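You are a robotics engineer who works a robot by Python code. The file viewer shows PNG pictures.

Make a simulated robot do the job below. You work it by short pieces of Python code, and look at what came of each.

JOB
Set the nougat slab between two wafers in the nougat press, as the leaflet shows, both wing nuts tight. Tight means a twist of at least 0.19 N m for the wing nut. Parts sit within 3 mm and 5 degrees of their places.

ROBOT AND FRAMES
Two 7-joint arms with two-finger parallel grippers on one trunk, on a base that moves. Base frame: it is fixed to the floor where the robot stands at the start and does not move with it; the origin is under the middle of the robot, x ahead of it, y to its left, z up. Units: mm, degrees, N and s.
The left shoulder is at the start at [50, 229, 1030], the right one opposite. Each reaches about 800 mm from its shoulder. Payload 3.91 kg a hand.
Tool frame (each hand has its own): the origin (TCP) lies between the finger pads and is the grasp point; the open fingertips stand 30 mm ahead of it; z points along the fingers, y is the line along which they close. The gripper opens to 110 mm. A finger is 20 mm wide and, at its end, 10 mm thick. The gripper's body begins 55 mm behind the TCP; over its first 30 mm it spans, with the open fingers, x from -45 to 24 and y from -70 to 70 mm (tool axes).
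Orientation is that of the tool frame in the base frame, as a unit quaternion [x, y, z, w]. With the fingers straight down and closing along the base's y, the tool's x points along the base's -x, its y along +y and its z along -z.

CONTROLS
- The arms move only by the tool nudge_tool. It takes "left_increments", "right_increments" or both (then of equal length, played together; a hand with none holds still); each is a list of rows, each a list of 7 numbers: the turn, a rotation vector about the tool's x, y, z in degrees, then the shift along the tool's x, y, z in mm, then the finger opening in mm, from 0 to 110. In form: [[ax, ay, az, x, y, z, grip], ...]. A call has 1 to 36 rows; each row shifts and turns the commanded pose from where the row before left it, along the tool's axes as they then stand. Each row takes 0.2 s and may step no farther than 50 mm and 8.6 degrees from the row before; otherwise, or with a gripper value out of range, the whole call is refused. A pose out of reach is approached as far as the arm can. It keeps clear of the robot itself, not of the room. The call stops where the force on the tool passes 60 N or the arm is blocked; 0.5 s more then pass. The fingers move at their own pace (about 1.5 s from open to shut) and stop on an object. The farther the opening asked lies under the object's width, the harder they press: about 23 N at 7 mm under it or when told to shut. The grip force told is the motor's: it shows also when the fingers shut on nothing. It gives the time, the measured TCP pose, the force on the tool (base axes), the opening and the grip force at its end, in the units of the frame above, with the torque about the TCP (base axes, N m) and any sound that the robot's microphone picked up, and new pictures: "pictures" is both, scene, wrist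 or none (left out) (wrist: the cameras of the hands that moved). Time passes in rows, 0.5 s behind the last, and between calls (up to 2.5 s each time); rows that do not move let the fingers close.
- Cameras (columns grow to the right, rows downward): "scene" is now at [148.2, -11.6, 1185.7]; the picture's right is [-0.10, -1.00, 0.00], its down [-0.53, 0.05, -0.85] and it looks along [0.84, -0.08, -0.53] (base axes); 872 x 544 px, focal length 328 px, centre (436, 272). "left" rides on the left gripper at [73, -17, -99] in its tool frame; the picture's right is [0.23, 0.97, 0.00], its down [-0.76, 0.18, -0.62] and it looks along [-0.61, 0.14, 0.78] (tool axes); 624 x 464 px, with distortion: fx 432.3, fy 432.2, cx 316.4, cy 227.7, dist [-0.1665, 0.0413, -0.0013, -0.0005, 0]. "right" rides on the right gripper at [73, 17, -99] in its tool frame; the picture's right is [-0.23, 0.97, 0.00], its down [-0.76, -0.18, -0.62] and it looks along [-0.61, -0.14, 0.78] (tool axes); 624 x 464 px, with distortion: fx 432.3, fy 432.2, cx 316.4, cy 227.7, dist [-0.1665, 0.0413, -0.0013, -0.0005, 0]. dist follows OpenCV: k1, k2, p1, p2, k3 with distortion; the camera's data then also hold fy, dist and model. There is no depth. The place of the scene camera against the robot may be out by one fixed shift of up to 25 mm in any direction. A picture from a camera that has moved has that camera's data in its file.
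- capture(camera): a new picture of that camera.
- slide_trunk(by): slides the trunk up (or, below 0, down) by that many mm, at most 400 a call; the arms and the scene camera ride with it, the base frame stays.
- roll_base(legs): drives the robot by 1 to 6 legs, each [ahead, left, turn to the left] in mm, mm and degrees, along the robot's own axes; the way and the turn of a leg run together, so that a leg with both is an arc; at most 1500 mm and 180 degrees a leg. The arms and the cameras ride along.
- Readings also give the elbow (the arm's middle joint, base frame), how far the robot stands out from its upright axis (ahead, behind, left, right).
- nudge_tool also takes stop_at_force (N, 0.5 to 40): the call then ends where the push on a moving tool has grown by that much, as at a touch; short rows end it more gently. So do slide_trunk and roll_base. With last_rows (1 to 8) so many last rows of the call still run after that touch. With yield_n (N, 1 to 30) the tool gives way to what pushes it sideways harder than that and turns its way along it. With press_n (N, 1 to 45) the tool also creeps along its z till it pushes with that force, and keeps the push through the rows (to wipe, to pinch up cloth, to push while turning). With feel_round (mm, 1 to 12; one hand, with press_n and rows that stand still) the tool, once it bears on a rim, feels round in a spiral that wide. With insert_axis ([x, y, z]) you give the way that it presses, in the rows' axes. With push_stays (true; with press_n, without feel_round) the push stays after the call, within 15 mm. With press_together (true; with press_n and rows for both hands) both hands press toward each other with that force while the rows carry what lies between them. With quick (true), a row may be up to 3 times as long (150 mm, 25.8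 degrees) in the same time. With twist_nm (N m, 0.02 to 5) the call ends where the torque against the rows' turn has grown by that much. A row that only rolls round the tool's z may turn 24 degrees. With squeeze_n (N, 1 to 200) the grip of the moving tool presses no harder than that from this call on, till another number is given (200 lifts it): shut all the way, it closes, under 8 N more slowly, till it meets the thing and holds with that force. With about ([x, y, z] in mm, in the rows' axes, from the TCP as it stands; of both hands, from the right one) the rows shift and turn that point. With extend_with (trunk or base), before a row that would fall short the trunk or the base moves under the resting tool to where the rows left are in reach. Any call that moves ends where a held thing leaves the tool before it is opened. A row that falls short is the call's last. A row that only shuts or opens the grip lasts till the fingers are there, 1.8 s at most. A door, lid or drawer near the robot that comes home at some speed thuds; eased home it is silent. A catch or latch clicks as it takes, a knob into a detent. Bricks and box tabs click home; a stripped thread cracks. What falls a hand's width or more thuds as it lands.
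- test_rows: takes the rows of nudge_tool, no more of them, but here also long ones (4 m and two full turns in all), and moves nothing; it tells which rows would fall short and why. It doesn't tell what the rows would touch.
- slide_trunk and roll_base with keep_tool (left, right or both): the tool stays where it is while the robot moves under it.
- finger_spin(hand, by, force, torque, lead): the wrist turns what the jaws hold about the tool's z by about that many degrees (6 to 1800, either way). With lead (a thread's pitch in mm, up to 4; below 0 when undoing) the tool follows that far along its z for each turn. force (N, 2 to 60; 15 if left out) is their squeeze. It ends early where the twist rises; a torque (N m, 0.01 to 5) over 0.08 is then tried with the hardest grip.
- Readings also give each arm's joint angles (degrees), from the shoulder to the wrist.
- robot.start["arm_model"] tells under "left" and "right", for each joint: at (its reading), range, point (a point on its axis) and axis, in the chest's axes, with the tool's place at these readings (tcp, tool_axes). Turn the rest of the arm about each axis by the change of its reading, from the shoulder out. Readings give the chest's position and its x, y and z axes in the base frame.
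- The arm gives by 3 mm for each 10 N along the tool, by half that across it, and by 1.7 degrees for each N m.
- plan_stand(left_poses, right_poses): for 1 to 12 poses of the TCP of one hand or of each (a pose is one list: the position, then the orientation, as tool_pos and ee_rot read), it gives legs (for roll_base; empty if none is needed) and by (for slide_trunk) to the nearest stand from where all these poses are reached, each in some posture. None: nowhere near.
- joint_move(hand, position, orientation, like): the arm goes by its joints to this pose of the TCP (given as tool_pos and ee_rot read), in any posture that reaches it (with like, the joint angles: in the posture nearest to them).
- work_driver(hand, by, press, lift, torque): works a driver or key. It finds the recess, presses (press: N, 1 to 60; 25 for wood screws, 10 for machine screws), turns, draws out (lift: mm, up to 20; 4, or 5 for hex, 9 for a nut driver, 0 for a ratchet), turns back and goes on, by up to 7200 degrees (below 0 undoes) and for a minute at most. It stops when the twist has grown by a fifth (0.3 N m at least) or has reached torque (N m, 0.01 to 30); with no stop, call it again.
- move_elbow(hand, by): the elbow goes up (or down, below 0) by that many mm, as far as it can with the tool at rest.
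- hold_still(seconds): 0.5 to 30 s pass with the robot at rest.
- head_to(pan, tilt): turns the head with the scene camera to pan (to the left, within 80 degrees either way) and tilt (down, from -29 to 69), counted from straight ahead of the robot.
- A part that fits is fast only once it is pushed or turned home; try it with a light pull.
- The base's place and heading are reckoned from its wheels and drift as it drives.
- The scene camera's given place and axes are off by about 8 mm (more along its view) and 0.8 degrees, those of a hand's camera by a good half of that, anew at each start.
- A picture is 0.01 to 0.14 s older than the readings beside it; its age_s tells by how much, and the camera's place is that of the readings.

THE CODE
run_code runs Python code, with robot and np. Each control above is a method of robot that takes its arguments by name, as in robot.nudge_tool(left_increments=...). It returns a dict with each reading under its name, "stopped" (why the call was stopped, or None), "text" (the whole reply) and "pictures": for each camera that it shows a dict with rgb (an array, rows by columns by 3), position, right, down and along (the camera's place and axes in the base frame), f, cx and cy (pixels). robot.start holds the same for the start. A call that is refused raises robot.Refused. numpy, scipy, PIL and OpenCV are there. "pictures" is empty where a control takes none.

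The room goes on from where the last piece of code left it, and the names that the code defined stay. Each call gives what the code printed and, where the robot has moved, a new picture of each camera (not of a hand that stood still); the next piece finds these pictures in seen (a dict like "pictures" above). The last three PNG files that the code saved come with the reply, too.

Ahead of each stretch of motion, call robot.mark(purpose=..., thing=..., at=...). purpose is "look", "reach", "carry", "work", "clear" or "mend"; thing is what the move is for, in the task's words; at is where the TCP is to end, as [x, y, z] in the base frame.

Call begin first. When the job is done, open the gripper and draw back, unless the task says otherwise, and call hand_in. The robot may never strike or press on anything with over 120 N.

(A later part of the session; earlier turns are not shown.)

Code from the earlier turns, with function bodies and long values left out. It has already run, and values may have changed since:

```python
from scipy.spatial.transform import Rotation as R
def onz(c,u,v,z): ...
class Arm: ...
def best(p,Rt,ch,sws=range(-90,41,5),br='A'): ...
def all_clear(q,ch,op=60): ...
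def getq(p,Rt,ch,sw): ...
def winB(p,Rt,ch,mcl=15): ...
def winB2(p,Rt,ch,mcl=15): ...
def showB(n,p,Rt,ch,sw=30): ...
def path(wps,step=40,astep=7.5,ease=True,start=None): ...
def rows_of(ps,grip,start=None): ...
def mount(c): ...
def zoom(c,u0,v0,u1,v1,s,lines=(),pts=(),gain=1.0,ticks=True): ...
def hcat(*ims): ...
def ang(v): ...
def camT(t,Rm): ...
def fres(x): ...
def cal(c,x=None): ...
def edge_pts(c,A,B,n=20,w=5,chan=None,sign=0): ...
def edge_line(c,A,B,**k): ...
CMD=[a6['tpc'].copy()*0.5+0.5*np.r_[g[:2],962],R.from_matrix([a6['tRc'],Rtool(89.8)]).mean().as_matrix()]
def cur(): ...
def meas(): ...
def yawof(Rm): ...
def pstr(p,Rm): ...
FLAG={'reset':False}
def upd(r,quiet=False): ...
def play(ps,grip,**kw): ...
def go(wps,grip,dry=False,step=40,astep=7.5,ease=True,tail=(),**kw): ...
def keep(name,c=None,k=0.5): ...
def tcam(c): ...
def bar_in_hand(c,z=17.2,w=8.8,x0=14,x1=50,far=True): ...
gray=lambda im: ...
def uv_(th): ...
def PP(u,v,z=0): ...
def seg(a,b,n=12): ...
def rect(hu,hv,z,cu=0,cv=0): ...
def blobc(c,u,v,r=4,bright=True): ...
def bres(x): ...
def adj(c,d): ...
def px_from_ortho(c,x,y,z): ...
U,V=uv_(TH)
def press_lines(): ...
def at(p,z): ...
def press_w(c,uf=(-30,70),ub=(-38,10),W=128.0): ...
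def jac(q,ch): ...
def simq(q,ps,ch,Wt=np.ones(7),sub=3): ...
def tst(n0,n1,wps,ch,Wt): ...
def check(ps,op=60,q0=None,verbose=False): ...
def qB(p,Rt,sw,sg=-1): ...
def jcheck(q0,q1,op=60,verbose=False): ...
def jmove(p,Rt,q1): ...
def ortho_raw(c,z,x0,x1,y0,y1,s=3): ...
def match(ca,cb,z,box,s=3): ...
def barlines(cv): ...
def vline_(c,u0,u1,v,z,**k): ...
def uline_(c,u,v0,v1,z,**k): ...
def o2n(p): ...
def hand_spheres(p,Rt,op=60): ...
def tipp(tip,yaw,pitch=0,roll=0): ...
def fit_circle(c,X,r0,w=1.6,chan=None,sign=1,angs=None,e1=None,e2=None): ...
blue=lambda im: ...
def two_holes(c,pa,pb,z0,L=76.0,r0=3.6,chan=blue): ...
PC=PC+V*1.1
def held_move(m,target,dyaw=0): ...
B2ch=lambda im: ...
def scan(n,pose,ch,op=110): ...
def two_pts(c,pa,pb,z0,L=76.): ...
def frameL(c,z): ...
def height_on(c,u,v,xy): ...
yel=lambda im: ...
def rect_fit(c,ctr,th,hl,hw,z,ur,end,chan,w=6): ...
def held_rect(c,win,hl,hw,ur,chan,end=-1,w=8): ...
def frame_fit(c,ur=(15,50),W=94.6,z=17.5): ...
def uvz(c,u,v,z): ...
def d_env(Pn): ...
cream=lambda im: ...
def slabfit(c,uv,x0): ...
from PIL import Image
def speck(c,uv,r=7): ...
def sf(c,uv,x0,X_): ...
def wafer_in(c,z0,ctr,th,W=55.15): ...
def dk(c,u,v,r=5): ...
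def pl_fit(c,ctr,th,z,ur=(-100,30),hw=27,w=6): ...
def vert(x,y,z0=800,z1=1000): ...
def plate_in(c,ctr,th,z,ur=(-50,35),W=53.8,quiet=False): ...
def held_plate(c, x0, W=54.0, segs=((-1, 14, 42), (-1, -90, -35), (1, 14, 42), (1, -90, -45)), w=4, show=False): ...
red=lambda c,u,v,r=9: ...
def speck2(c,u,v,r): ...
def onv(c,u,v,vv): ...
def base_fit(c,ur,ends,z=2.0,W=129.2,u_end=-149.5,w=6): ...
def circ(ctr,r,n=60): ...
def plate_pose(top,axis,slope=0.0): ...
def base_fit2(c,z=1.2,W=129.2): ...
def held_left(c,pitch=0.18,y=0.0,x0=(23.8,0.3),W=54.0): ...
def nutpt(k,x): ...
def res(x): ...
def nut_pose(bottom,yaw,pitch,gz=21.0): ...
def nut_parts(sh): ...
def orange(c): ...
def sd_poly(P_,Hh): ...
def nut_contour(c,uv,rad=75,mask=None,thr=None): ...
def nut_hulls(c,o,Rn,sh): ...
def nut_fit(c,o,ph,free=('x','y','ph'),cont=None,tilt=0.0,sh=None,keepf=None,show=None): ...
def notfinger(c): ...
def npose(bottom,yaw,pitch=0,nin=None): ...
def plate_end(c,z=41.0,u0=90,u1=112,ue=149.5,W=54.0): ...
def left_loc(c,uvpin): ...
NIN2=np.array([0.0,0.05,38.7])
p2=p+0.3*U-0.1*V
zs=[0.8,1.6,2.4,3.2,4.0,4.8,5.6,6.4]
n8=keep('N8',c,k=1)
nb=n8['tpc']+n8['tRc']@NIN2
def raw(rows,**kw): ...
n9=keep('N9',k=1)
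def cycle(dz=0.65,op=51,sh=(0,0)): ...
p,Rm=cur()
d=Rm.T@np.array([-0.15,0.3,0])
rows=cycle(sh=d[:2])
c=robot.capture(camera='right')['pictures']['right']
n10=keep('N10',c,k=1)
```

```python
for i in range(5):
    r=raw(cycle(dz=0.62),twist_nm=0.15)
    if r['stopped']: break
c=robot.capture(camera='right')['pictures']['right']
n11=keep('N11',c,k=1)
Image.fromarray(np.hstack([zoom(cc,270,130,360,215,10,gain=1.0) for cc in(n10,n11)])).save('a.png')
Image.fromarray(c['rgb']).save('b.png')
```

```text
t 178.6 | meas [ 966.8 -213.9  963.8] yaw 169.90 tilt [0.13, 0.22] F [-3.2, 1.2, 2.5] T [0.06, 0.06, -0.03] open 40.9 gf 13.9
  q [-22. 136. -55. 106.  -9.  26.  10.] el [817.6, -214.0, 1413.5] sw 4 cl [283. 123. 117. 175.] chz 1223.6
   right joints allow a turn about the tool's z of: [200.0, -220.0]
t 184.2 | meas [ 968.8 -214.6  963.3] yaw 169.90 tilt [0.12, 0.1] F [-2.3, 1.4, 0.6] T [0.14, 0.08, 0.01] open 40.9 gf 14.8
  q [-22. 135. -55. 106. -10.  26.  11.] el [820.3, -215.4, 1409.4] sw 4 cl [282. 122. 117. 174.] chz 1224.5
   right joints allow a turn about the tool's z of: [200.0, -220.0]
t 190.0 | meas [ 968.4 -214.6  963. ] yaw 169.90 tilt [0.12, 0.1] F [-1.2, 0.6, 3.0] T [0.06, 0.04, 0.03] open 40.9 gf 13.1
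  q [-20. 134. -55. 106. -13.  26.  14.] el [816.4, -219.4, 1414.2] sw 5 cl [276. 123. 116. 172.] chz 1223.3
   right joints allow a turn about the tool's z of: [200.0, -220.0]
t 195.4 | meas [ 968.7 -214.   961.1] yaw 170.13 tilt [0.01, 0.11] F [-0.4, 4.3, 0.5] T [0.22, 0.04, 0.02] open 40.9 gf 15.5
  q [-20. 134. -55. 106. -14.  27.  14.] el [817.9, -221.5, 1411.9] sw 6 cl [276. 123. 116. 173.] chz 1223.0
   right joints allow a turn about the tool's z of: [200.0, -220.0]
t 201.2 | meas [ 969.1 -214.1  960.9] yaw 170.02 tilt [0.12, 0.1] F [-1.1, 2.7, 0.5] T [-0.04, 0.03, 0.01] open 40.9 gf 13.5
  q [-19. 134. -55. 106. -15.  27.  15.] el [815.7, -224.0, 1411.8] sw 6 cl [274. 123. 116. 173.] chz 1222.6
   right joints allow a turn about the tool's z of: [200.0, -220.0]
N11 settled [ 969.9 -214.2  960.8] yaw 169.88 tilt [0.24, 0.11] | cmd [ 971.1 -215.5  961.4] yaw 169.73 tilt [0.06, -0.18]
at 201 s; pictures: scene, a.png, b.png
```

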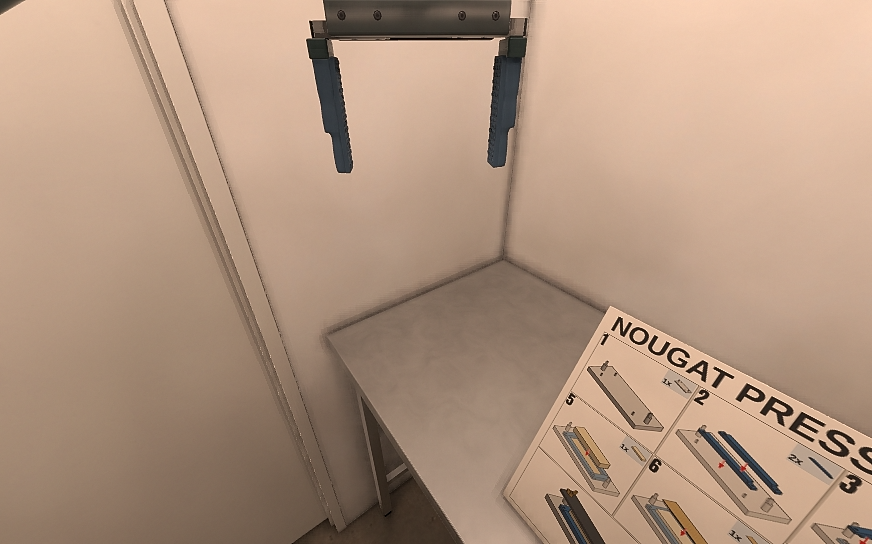

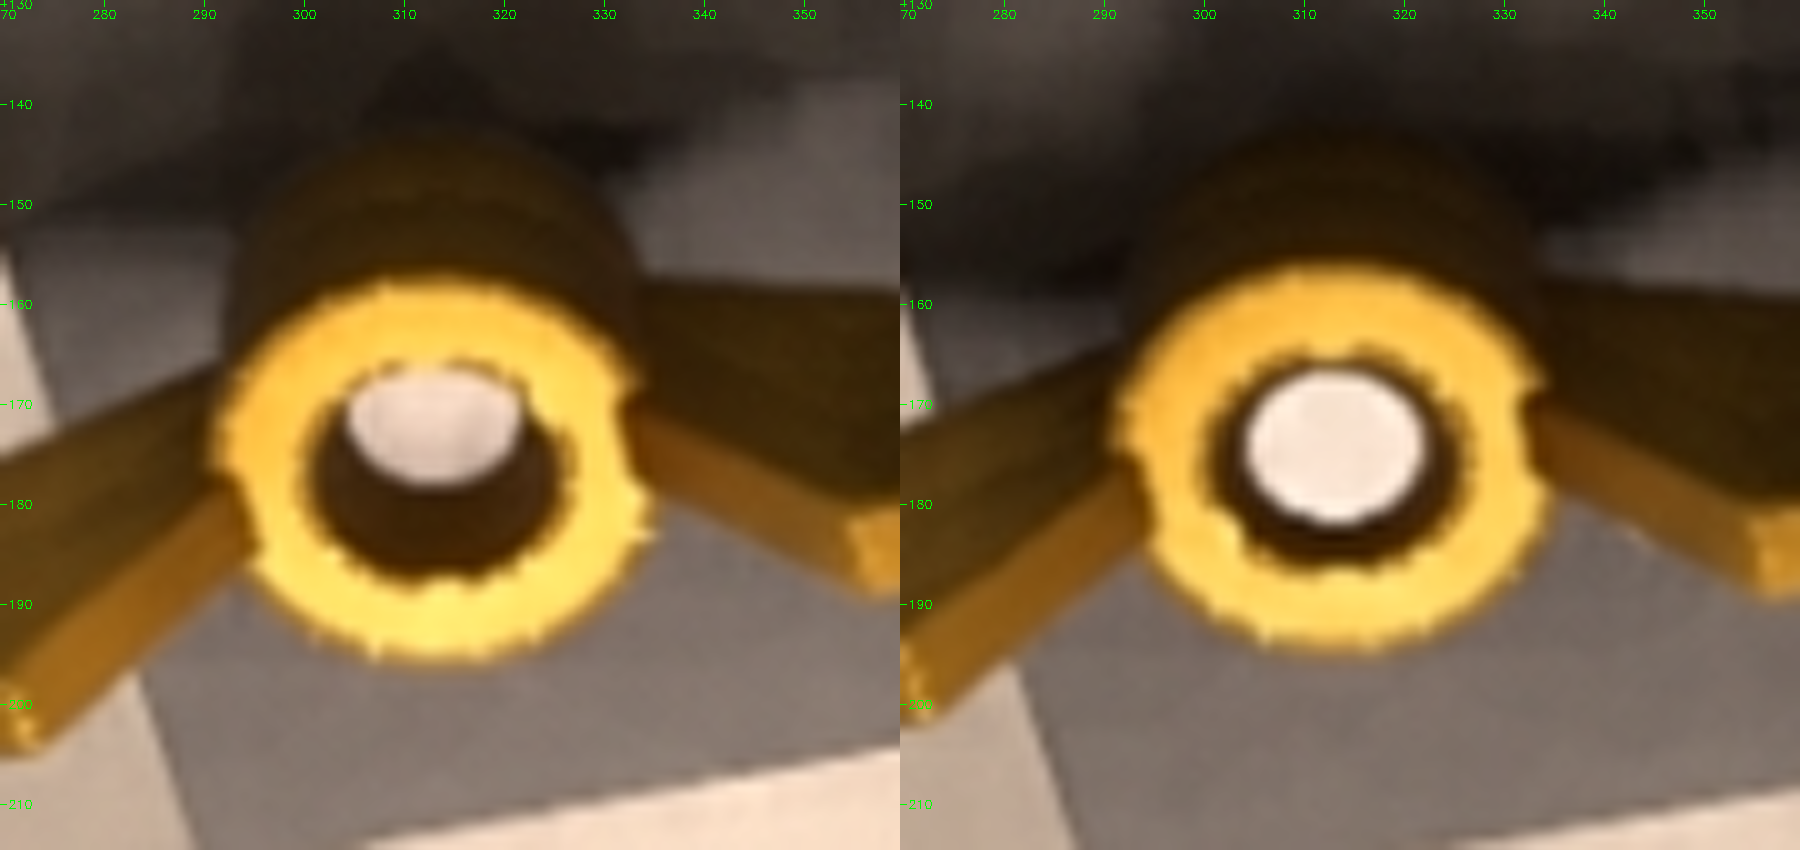

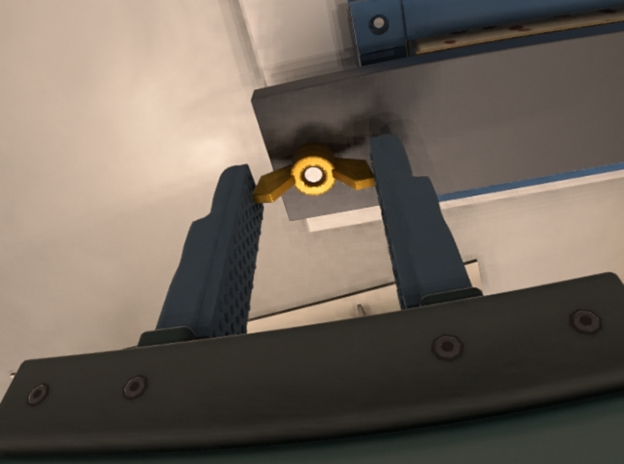

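```python
def cycle2(step=24,dz=0.62,op=51):
    back=[[0,0,0,0,0,0,op]]+[[0,0,-a,0,0,0,op] for a in [6]+[24]*7+[6]]
    n=int(round(168/step))
    fwd=[[0,0,0,0,0,0,0],[0,0,6,0,0,dz/2,0]]+[[0,0,168/n,0,0,0,0]]*n+[[0,0,6,0,0,dz/2,0]]
    return back+fwd
for st in(24,24,12,12,12):
    r=raw(cycle2(st),twist_nm=0.13,squeeze_n=10)
    if r['stopped']: break
c=robot.capture(camera='right')['pictures']['right']
n12=keep('N12',c,k=1)
Image.fromarray(zoom(n12,240,110,390,215,7,gain=1.0)).save('a.png')
Image.fromarray(c['rgb']).save('b.png')
```

```text
t 206.9 | meas [ 971.2 -214.3  960.1] yaw -167.83 tilt [0.0, 0.0] F [1.9, 0.8, -0.2] T [0.08, 0.0, -0.1] open 40.2 gf 9.1
  q [-14. 131. -55. 105. -27.  29.   3.] el [813.1, -247.2, 1406.9] sw 13 cl [249. 120. 116. 170.] chz 1222.1
   right joints allow a turn about the tool's z of: [220.0, -200.0] | stopped in row 20 (right hand): the torque grew by the amount asked; the commanded pose is now the measured one
N12 settled [ 972.7 -214.7  960.5] yaw -167.91 tilt [0.09, -0.03] | cmd [ 971.2 -214.3  960.1] yaw -167.83 tilt [0.0, 0.0]
at 207 s; pictures: scene, right, a.png, b.png
```

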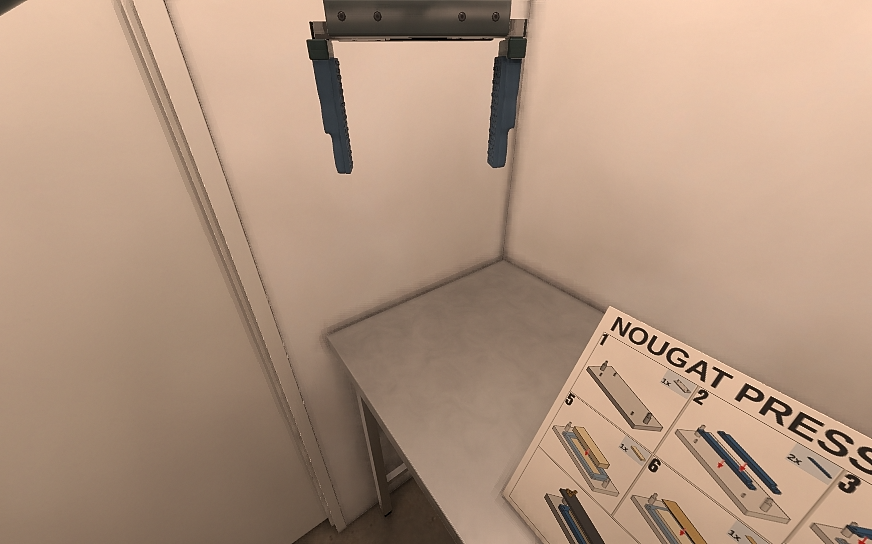

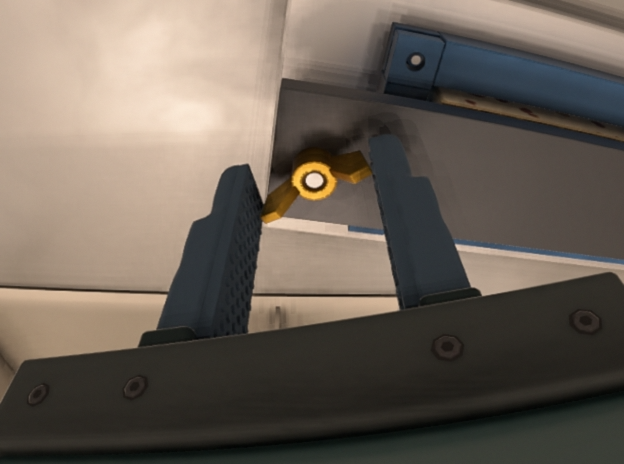

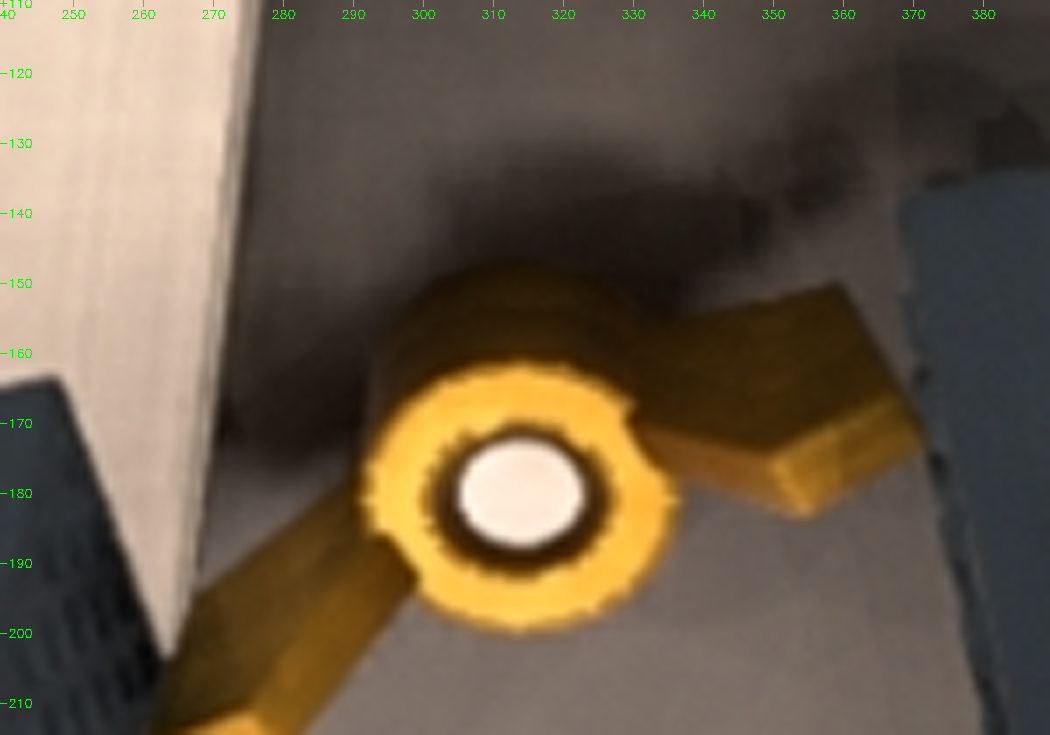

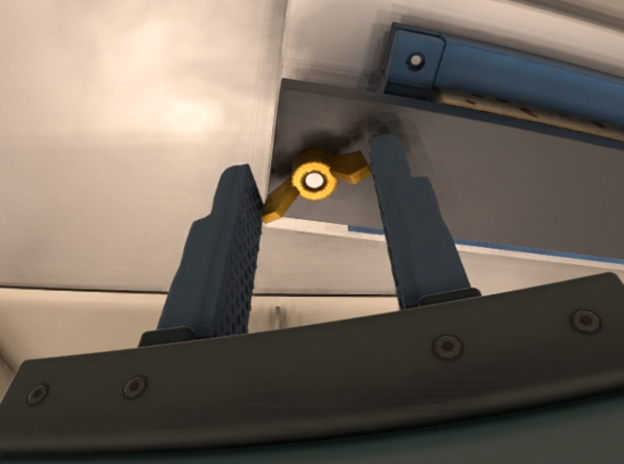

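```python
nb=n12['tpc']+n12['tRc']@NIN2
o3,Rn,v=nut_fit(n12,nb,115,free=('x','y','ph'),show='a.png')
o4,Rn,v=nut_fit(n12,o3,v['ph'],free=('x','y','z','ph'))
for c in(n11,n12):
    nb_=c['tpc']+c['tRc']@NIN2
    X_,rr,md=fit_circle(c,onz(c,*( (313,174.2) if c is n11 else (314,180)),930),3.15,w=0.7,chan=gray,sign=-1);print('tip',np.round(X_,2),rr)
    X2,rr,md=fit_circle(c,onz(c,*( (313,175.7) if c is n11 else (314,180.7)),930.5),7.9,w=1.0,chan=gray,sign=-1,angs=np.r_[130:230:8,-50:50:8]);print('hub',np.round(X2,2),rr)
    for z in(40,41,42): print(z,vline_(c,60,100,27,z,w=4,chan=gray),vline_(c,55,95,-27,z,w=4,chan=gray))
    for z in(897,):
        uvp=(378,23) if c is n11 else (415.5,60.5)
        X_,rr,md=fit_circle(c,onz(c,*uvp,z),1.85,w=0.9,chan=gray,sign=-1);print('pin',np.round([(X_-PC)@U,(X_-PC)@V],2))
    print('tip uv',[np.round([(Y-PC)@U,(Y-PC)@V],2).tolist() for Y in [onz(c,*((313,174.2) if c is n11 else (314,180)),z) for z in(929,930,931,932)]])
```

```text
{'x': 969.56, 'y': -215.2, 'ph': 117.86} med 0.49 in tool [-3.17, -0.08, 38.7] dyaw 15.8
{'x': 970.31, 'y': -215.09, 'z': 923.2, 'ph': 118.41} med 0.37 in tool [-2.41, -0.03, 37.27] dyaw 16.3
tip [ 969.1 -213.7  930. ] 3.07
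hub [ 968.9 -213.5  930.5] 7.71
40 [28.0, 28.0, 79.81, 0.03] [-28.38, -28.21, 79.55, 0.22]
41 [25.92, 25.99, 79.7, 0.01] [-28.2, -27.45, 78.73, 0.2]
42 [25.99, 26.14, 79.58, 0.02] [-27.4, -26.91, 79.1, 0.14]
pin [100.   35.9]
tip uv [[133.33, -3.08], [133.18, -2.48], [133.03, -1.89], [132.88, -1.3]]
tip [ 969.5 -215.   930. ] 3.11
hub [ 969.5 -214.9  930.5] 7.67
40 [26.68, 26.71, 79.75, 0.03] [-27.64, -26.9, 78.74, 1.0]
41 [27.06, 27.09, 79.76, 0.04] [-28.31, -25.83, 76.25, 1.02]
42 [27.44, 27.46, 79.77, 0.04] [-28.09, -26.74, 77.87, 1.12]
pin [99.3 37.4]
tip uv [[131.96, -2.48], [132.05, -1.86], [132.15, -1.24], [132.24, -0.61]]
at 207 s; pictures: a.png
```

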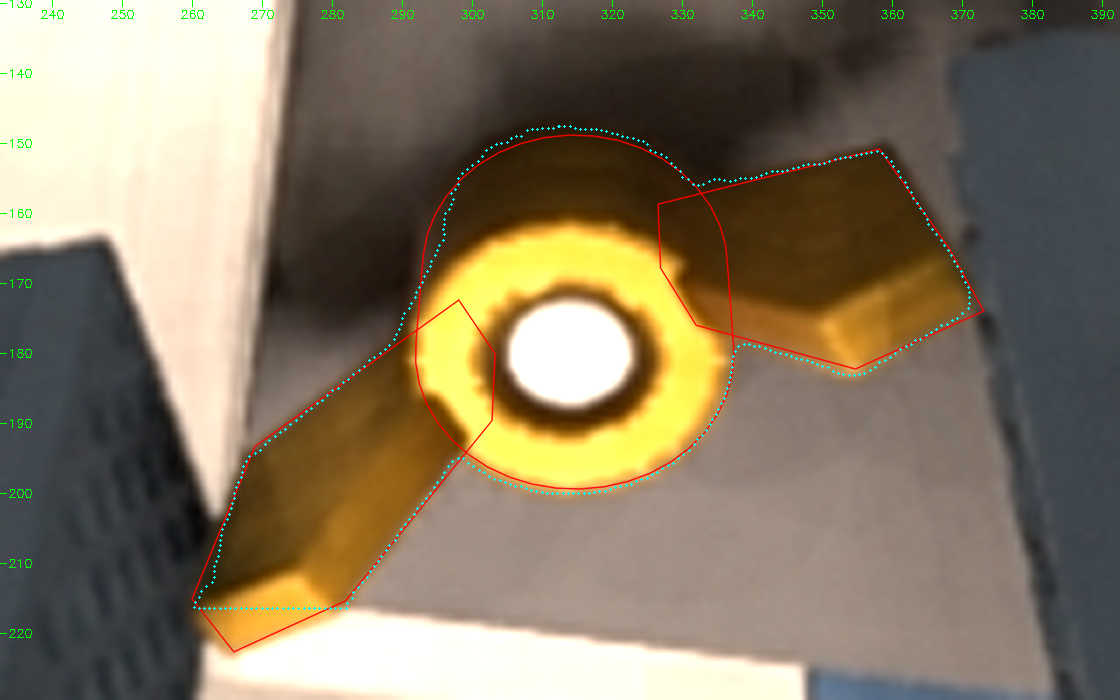

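```python
rows=[[0,0,0,0,0,0,48],[0,0,-6,-1.2,0,0,48],[0,0,-8,-1.0,0,0,48],[0,0,-5,0,0,0,48],[0,0,0,0,0,0,0],[0,0,0,0,0,0,0],[0,0,0,0,0,0,0],[0,0,0,0,0,0,0]]
r=raw(rows,squeeze_n=200)
print(r['text'])
c=robot.capture(camera='right')['pictures']['right']
n13=keep('N13',c,k=1)
o3,Rn,v=nut_fit(n13,at(o3,921.8),118,free=('x','y','ph'),show='a.png')
```

```text
t 209.5 | meas [ 967.2 -215.5  958.4] yaw -148.79 tilt [0.11, 0.03] F [-0.1, -0.3, -0.6] T [0.03, -0.01, 0.02] open 40.7 gf 23.1
  q [ -9. 129. -56. 106. -35.  30. -10.] el [807.7, -264.9, 1401.8] sw 17 cl [232. 123. 113. 170.] chz 1222.1
   right joints allow a turn about the tool's z of: [240.0, -180.0]
time: 209.5
left_tool_pos: [599.5, 251.0, 1333.0]
left_ee_rot: [-0.485, 0.875, 0.001, 0.0]
left_wrist_force: [-0.6, 0.3, -0.6]
left_mean force: [-0.07, 0.0, 0.27]
left_torque: [0.02, -0.02, 0.03]
left_opening: 109.9
left_finger_force: 0.0
left_joint angles: [121.7, 2.1, -76.8, 64.0, -65.3, 114.9, -108.7]
left_elbow: [335.9, 294.9, 1388.6]
right_tool_pos: [967.2, -215.5, 958.4]
right_ee_rot: [0.963, 0.269, 0.0, -0.001]
right_wrist_force: [-0.1, -0.3, -0.6]
right_mean force: [0.1, -1.07, -0.01]
right_torque: [0.03, -0.01, 0.02]
right_opening: 40.7
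right_finger_force: 23.1
right_joint angles: [-9.4, 129.4, -56.2, 105.6, -34.9, 30.0, -10.4]
right_elbow: [807.7, -264.9, 1401.8]
right joints allow a turn about the tool's z of: [240.0, -180.0]
trunk travel left (down, up): [-442.0, 61.0]
robot x, y, heading: [355.0, -81.5, 58.1]
stands out: [460.0, 295.0, 295.0, 660.0]
chest position: [355.9, -86.1, 1222.1]
chest axes: [[0.5305, 0.8477, 0.0001], [-0.8477, 0.5305, 0.0], [0.0, -0.0001, 1.0]]
head pan, tilt: [-5.6, 32.2]
N13 settled [ 969.  -214.6  959.8] yaw -148.72 tilt [0.1, -0.03] | cmd [ 970.6 -215.2  960.5] yaw -148.91 tilt [0.1, 0.0]
{'x': 969.01, 'y': -214.32, 'ph': 118.15} med 0.35 in tool [0.16, -0.2, 37.97] dyaw -3.1
at 210 s; pictures: scene, right, a.png
```

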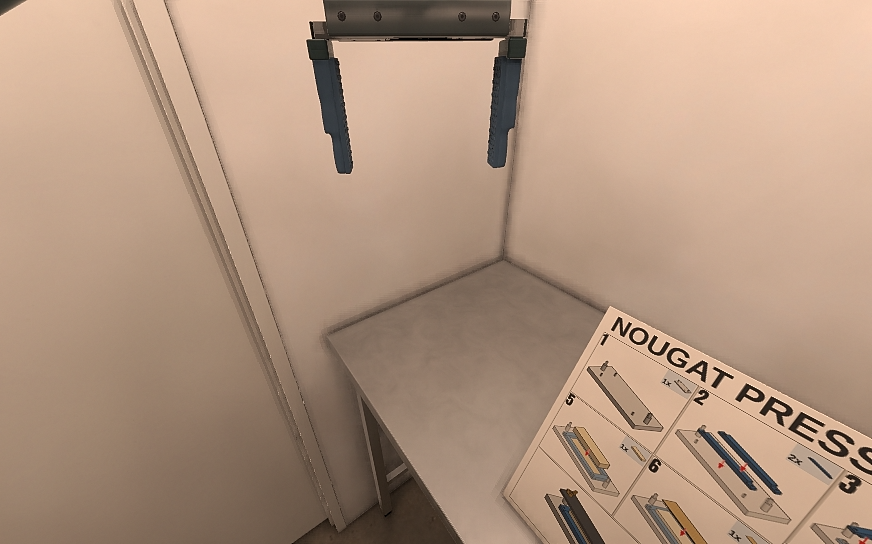

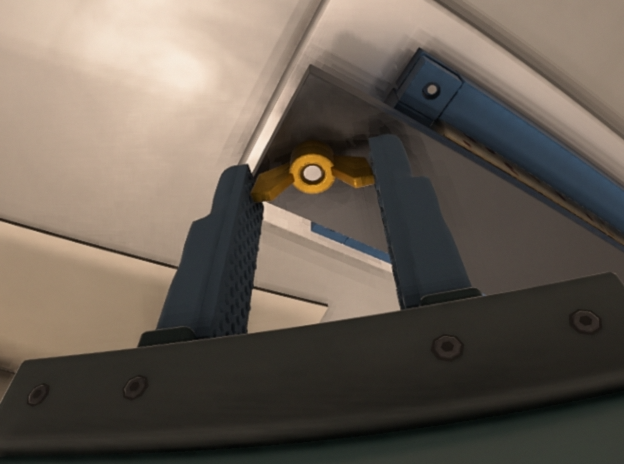

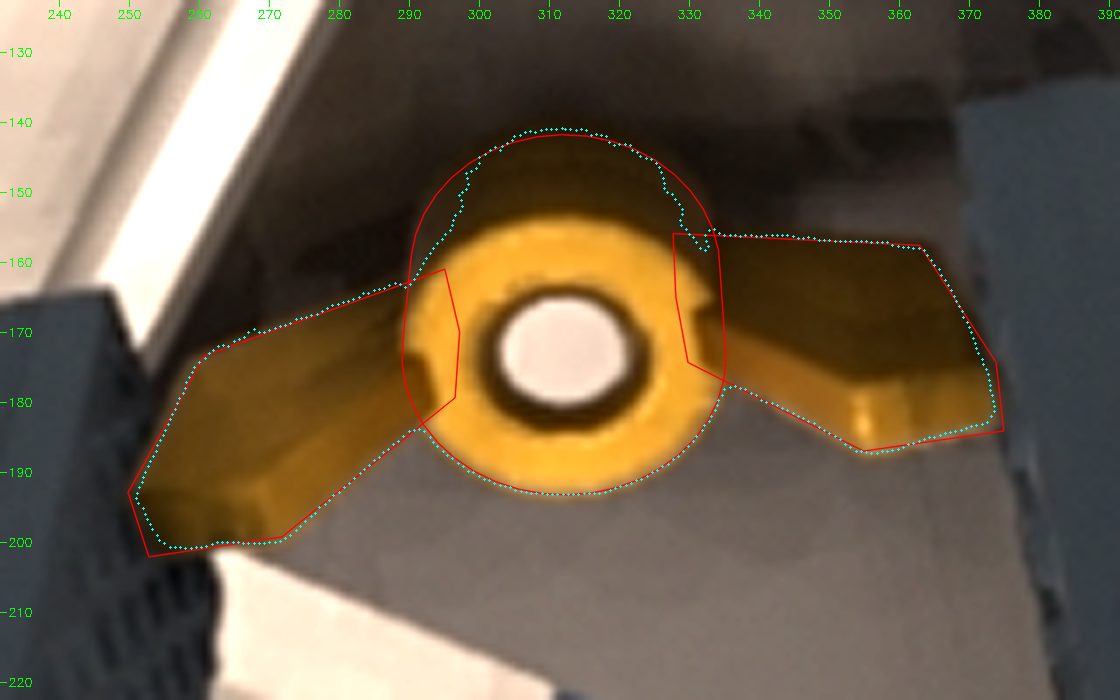

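```python
r=raw([[0,0,1.2,0,0,0,0]]*36,twist_nm=0.32)
c=robot.capture(camera='right')['pictures']['right']
n14=keep('N14',c,k=1)
o3,Rn,v=nut_fit(n14,at(o3,921.8),112,free=('x','y','ph'),show='a.png')
```

```text
t 217.0 | meas [ 967.2 -213.9  959.8] yaw 168.29 tilt [0.24, 0.09] F [0.3, 1.7, -0.5] T [0.0, 0.02, 0.28] open 40.7 gf 22.9
  q [-18. 133. -55. 106. -18.  27.  19.] el [815.2, -229.5, 1408.2] sw 8 cl [266. 125. 113. 170.] chz 1221.9
   right joints allow a turn about the tool's z of: [200.0, -230.0]
N14 settled [ 968.7 -214.2  959.8] yaw 168.24 tilt [0.24, 0.12] | cmd [ 969.  -214.6  959.8] yaw 168.08 tilt [0.05, -0.09]
{'x': 968.97, 'y': -213.94, 'ph': 75.81} med 0.30 in tool [0.1, -0.11, 38.02] dyaw -2.4
at 217 s; pictures: scene, right, a.png
```

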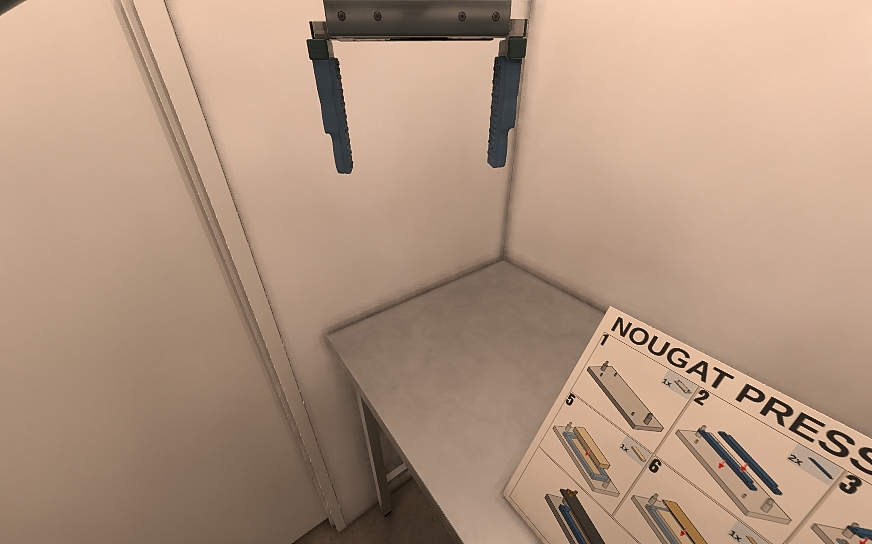

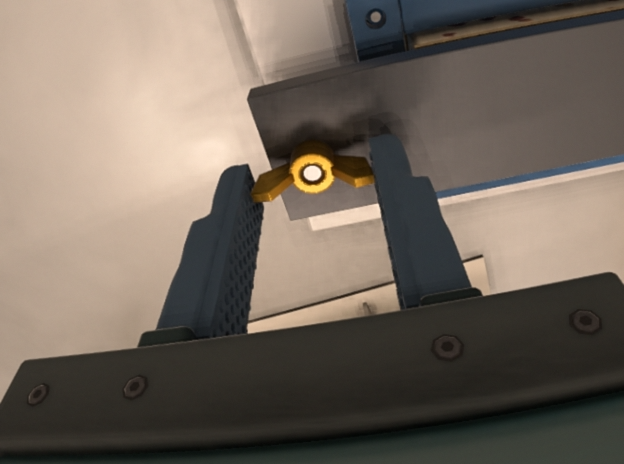

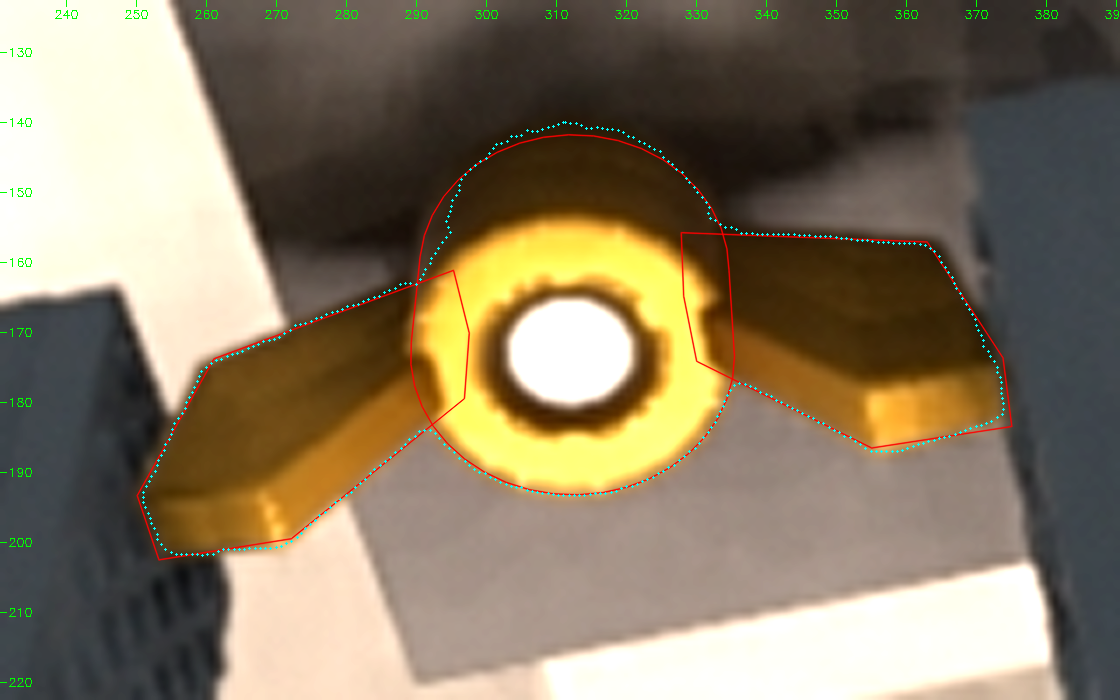

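```python
rr_=robot.capture(camera='right');print([k for k in rr_.keys()][:40])
print(rr_['text'][:600])
```

```text
['stopped', 'text', 'taken', 'pictures']
taken
at 217 s; pictures: none, as the robot has not moved
```

```python
r=raw([[0,0,2,0,0,0,0]]*4,twist_nm=0.1)
T=[r['right_torque'][2]]
for _ in range(2):
    r=robot.hold_still(seconds=0.5);upd(r,True);T.append(r['right_torque'][2])
print(T)
c=robot.capture(camera='right')['pictures']['right']
n15=keep('N15',c,k=1)
o3,Rn,v=nut_fit(n15,at(o3,921.8),68,free=('x','y','ph'))
```

```text
t 218.1 | meas [ 966.8 -213.4  959.8] yaw 160.19 tilt [0.09, -0.13] F [1.5, 2.9, -0.5] T [-0.01, 0.05, 0.26] open 40.7 gf 22.8
  q [-20. 134. -55. 106. -15.  26.  25.] el [818.4, -222.9, 1411.2] sw 6 cl [274. 124. 114. 169.] chz 1221.8
   right joints allow a turn about the tool's z of: [190.0, -230.0]
[0.26, 0.14, 0.09]
N15 settled [ 968.6 -213.6  958.6] yaw 159.79 tilt [0.1, -0.2] | cmd [ 968.7 -214.2  959.8] yaw 160.24 tilt [0.25, 0.09]
{'x': 969.89, 'y': -213.98, 'ph': 70.35} med 0.28 in tool [1.45, -0.03, 36.78] dyaw 0.6
at 219 s; pictures: scene, right
```

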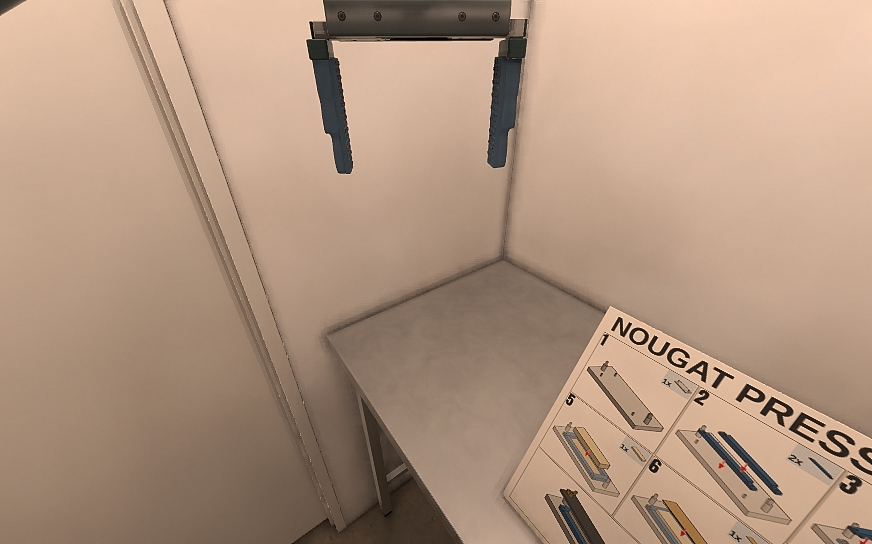

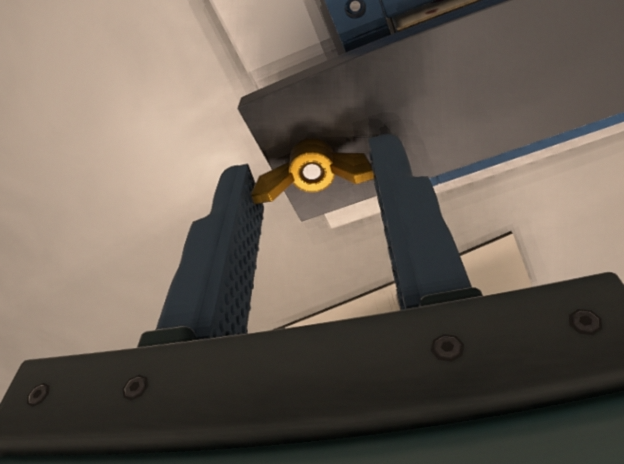

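```python
print([k for k in r.keys() if not k.startswith(('left_','right_'))])
p,Rm=cur()
NB1=np.array([963.6,-534.4,860.])
hov=nut_pose(NB1+[0,12,42],-88,-16)
wps=[(p+[0,0,24],Rm),nut_pose([966,-330,955],-155,-5),nut_pose([964,-450,950],-108,-13),nut_pose([964,-505,932],-91,-16),hov]
ps=path(wps,step=45,astep=8.2);qs=check(ps,54,verbose=True)
```

```text
['stopped', 'text', 'time', 'trunk travel left (down, up)', 'robot x, y, heading', 'stands out', 'chest position', 'chest axes', 'head pan, tilt', 'pictures']
[ 969. -214.  978.] [-17. 136. -56. 106. -14.  29.  25.] 7 [292.  77. 133.] [273. 121. 123.]
[ 969. -229.  989.] [-13. 136. -59. 105. -17.  32.  19.] 9 [280.  72. 135.] [259. 118. 128.]
[ 968. -249.  991.] [ -9. 135. -62. 103. -20.  35.  11.] 11 [261.  65. 144.] [242. 115. 131.]
[ 968. -270.  992.] [ -5. 133. -66. 102. -23.  37.   2.] 12 [239.  61. 144.] [225. 111. 132.]
[ 968. -290.  993.] [ -1. 132. -69. 100. -26.  40.  -6.] 14 [216.  58. 139.] [210. 108. 134.]
[ 968. -310.  994.] [  3. 131. -73.  98. -29.  42. -15.] 16 [193.  57. 136.] [196. 106. 136.]
[ 968. -330.  994.] [  7. 130. -76.  96. -31.  44. -24.] 17 [172.  58. 135.] [183. 105. 138.]
[ 967. -350.  994.] [ 10. 129. -79.  94. -33.  45. -32.] 18 [153.  61. 139.] [173. 104. 139.]
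[ 967. -368.  993.] [ 12. 129. -82.  93. -36.  45. -40.] 19 [137.  66. 148.] [165. 104. 139.]
[ 967. -387.  992.] [ 14. 128. -84.  92. -39.  46. -47.] 19 [123.  72. 160.] [159. 105. 138.]
[ 966. -405.  991.] [ 16. 128. -86.  90. -41.  46. -55.] 19 [109.  79. 174.] [147. 105. 138.]
[ 966. -425.  990.] [ 18. 127. -88.  89. -44.  46. -63.] 19 [ 96.  88. 181.] [133. 106. 137.]
[ 965. -446.  988.] [ 20. 127. -91.  87. -46.  46. -71.] 19 [ 82.  97. 193.] [118. 106. 135.]
[ 965. -468.  984.] [ 22. 126. -95.  85. -49.  44. -79.] 19 [ 68. 100. 204.] [102. 110. 133.]
[ 964. -493.  974.] [ 26. 125. -99.  83. -51.  41. -87.] 18 [ 51. 104. 210.] [ 83. 117. 130.]
[ 964. -511.  952.] [  30.  122. -105.   80.  -50.   38.  -93.] 17 [ 30. 104. 219.] [ 64. 121. 121.]
[ 963. -517.  940.] [  32.  120. -108.   78.  -50.   37.  -94.] 16 [ 24. 104. 223.] [ 59. 121. 117.]
rows 17 hand [ 24.  57. 133.] arm [ 59. 104. 117.] margins [ 49.  11.  39.  38. 113.  69.  78.] end q [  32.  120. -108.   78.  -50.   37.  -94.] sw 16 maxstep 9.0
at 219 s; pictures: none, as the robot has not moved
```

```python
p,Rm=cur()
robot.mark(purpose='clear',thing='wing nut (left)',at=[float(a) for a in p+[0,0,26]])
r=play([(p,Rm),(p+[0,0,4],Rm),(p+[0,-1,15],Rm),(p+[0,-5,26],Rm)],54)
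c=robot.capture(camera='right')['pictures']['right']
n16=keep('N16',c,k=1)
Image.fromarray(c['rgb']).resize((1248,928),Image.LANCZOS).save('a.png')
robot.mark(purpose='reach',thing='wing nut (right)',at=[float(a) for a in nut_pose(NB1,-88,-16)[0]])
wps=[nut_pose([966,-330,953],-155,-5),nut_pose([964,-450,948],-108,-13),nut_pose([964,-505,931],-91,-16),hov]
r=go(wps,54,step=45,astep=8.2)
```

```text
t 220.6 | meas [ 967.3 -221.1  987.9] yaw 159.72 tilt [0.07, -0.25] F [0.8, -0.1, 0.0] T [0.01, -0.03, 0.0] open 54.8 gf 0.1
  q [-15. 137. -58. 106. -14.  30.  24.] el [797.6, -225.0, 1430.1] sw 7 cl [268. 123. 125. 197.] chz 1221.8
   right joints allow a turn about the tool's z of: [180.0, -230.0]
N16 settled [ 970.2 -220.6  985.7] yaw 159.68 tilt [0.16, -0.14] | cmd [ 968.6 -218.6  984.6] yaw 159.79 tilt [0.1, -0.2]
rows 17 hand [ 24.  56. 135.] arm [ 59. 105. 117.] margins [ 52.  11.  40.  39. 114.  69.  78.] end q [  31.  120. -107.   78.  -50.   37.  -94.] sw 16 maxstep 8.0
t 224.5 | meas [ 962.8 -515.1  941.5] yaw -87.75 tilt [0.31, -15.92] F [-0.3, -0.6, 0.5] T [0.02, -0.04, 0.0] open 54.8 gf 0.1
  q [  32.  120. -107.   79.  -50.   37.  -94.] el [768.3, -379.1, 1340.1] sw 16 cl [ 59. 122. 118. 146.] chz 1221.8
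   right joints allow a turn about the tool's z of: [330.0, -90.0]
at 224 s; pictures: scene, right, a.png
```

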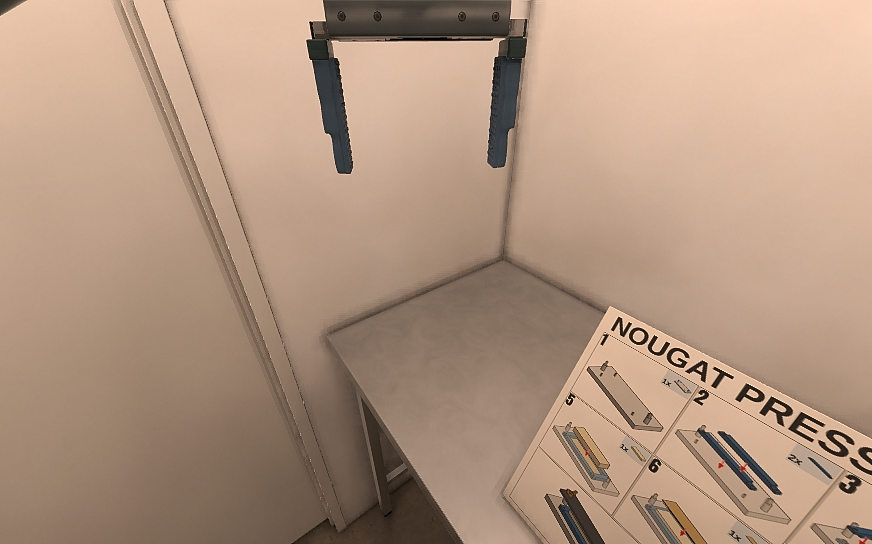

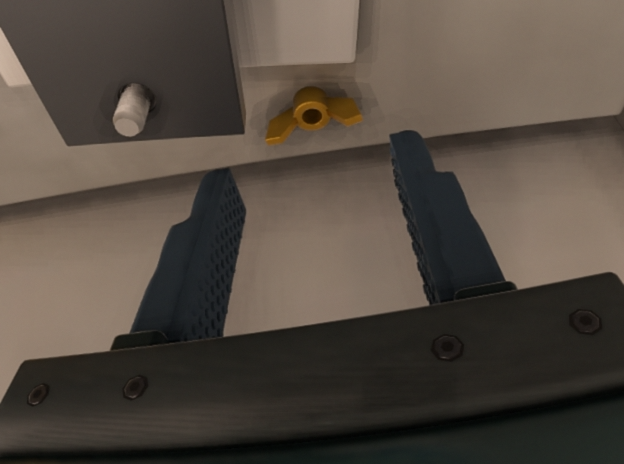

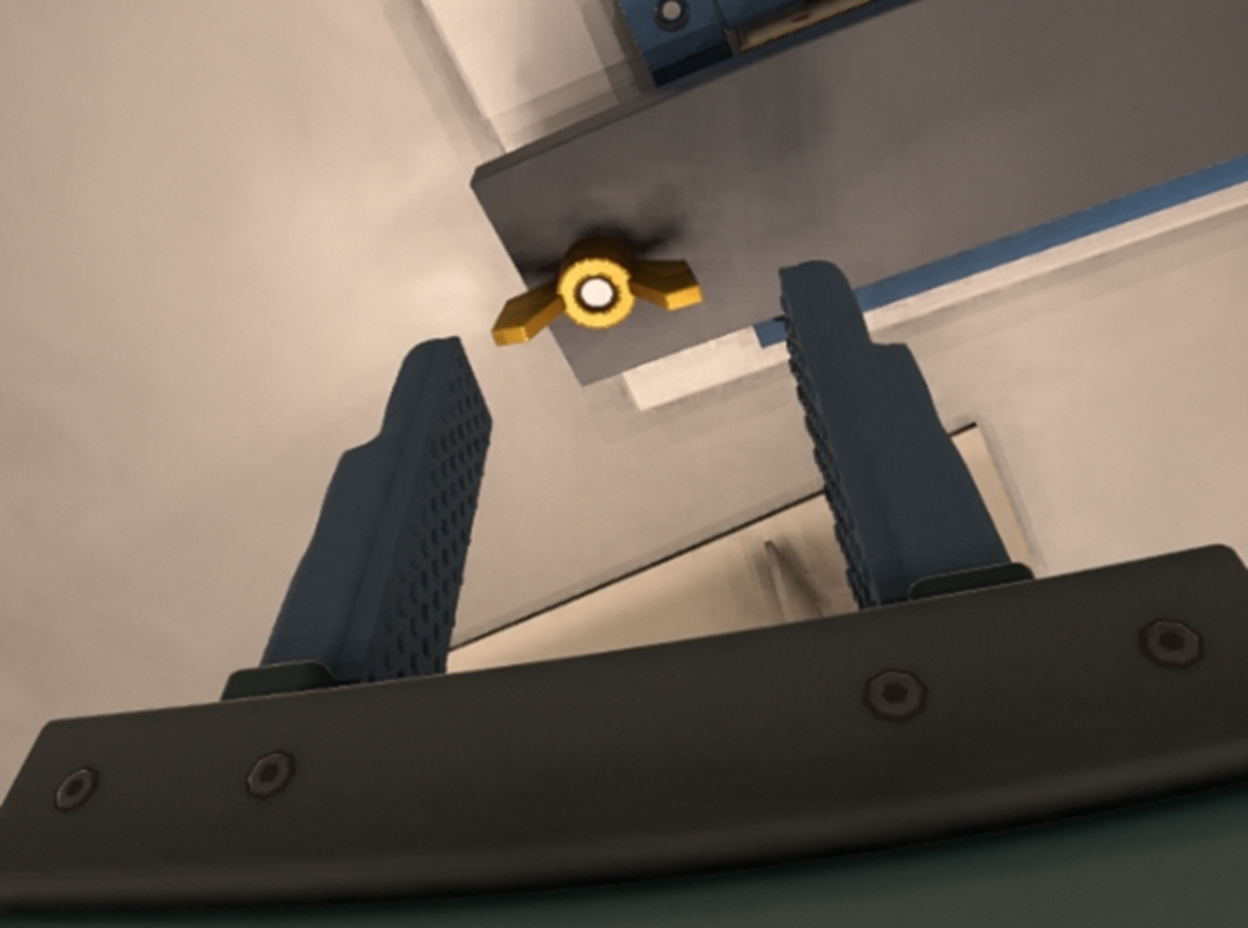

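```python
m1=keep('M1',k=1)
o1,Rn,v=nut_fit(m1,NB1,5.5,free=('x','y','ph'),show='a.png')
o1b,Rn,vb=nut_fit(m1,o1,5.5,free=('x','y','z','ph'))
for z in(40,41,42,43):
    f=vline_(m1,-143,-108,-27,z,w=5,chan=gray);b=vline_(m1,-143,-112,27,z,w=3,chan=gray);e=uline_(m1,-146,-22,22,z,w=6,chan=gray)
    print(z,f,b,e,'w %.2f'%((b[0]+b[1]-f[0]-f[1])/2))
for z in(0.5,1.2,2):print('base end',uline_(m1,-148.3,35,58,z,w=5,chan=gray),'back',vline_(m1,-145,-125,64,z,w=5,chan=gray))
for z in(930,931,932):
    X_,rr,md=fit_circle(m1,onz(m1,126.5,126,z),3.3,w=0.9,chan=gray,sign=-1,angs=np.r_[170:370:8]);print(z,'tip',np.round([(X_-PC)@U,(X_-PC)@V],2),rr)
Image.fromarray(zoom(m1,0,0,280,170,6,gain=1.5)).save('b.png')
```

```text
M1 settled [ 964.6 -515.4  940.7] yaw -87.69 tilt [0.35, -16.02] | cmd [ 963.4 -516.6  940. ] yaw -88.00 tilt [0.0, -16.0]
{'x': 964.82, 'y': -533.66, 'ph': 5.82} med 0.38 in tool [4.75, -0.05, 82.61] dyaw 3.5
{'x': 964.92, 'y': -532.72, 'z': 861.18, 'ph': 5.95} med 0.34 in tool [5.32, 0.08, 81.21] dyaw 3.6
40 [-26.47, -26.38, 79.66, 0.01] [27.47, 27.48, 79.79, 0.02] [-145.73, -145.76, -10.24, 0.04] w 53.90
41 [-25.74, -25.81, 79.92, 0.01] [27.44, 27.55, 79.6, 0.09] [-144.84, -144.87, -10.24, 0.04] w 53.27
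42 [-25.53, -27.41, 82.86, 0.8] [27.49, 27.53, 79.72, 0.06] [-144.09, -144.13, -10.26, 0.02] w 53.98
43 [-27.39, -27.81, 80.47, 0.29] [27.2, 27.04, 80.09, 0.28] [-144.86, -145.33, -10.8, 1.35] w 54.72
base end [-148.83, -148.85, -10.25, 0.03] back [65.01, 65.12, 79.46, 0.03]
base end [-148.37, -148.39, -10.24, 0.03] back [64.88, 65.02, 79.41, 0.03]
base end [-147.85, -147.87, -10.23, 0.03] back [64.75, 64.89, 79.38, 0.03]
930 tip [-132.1   -0.4] 3.08
931 tip [-131.3    0.1] 3.04
932 tip [-130.4    0.6] 3.01
at 224 s; pictures: a.png, b.png
```

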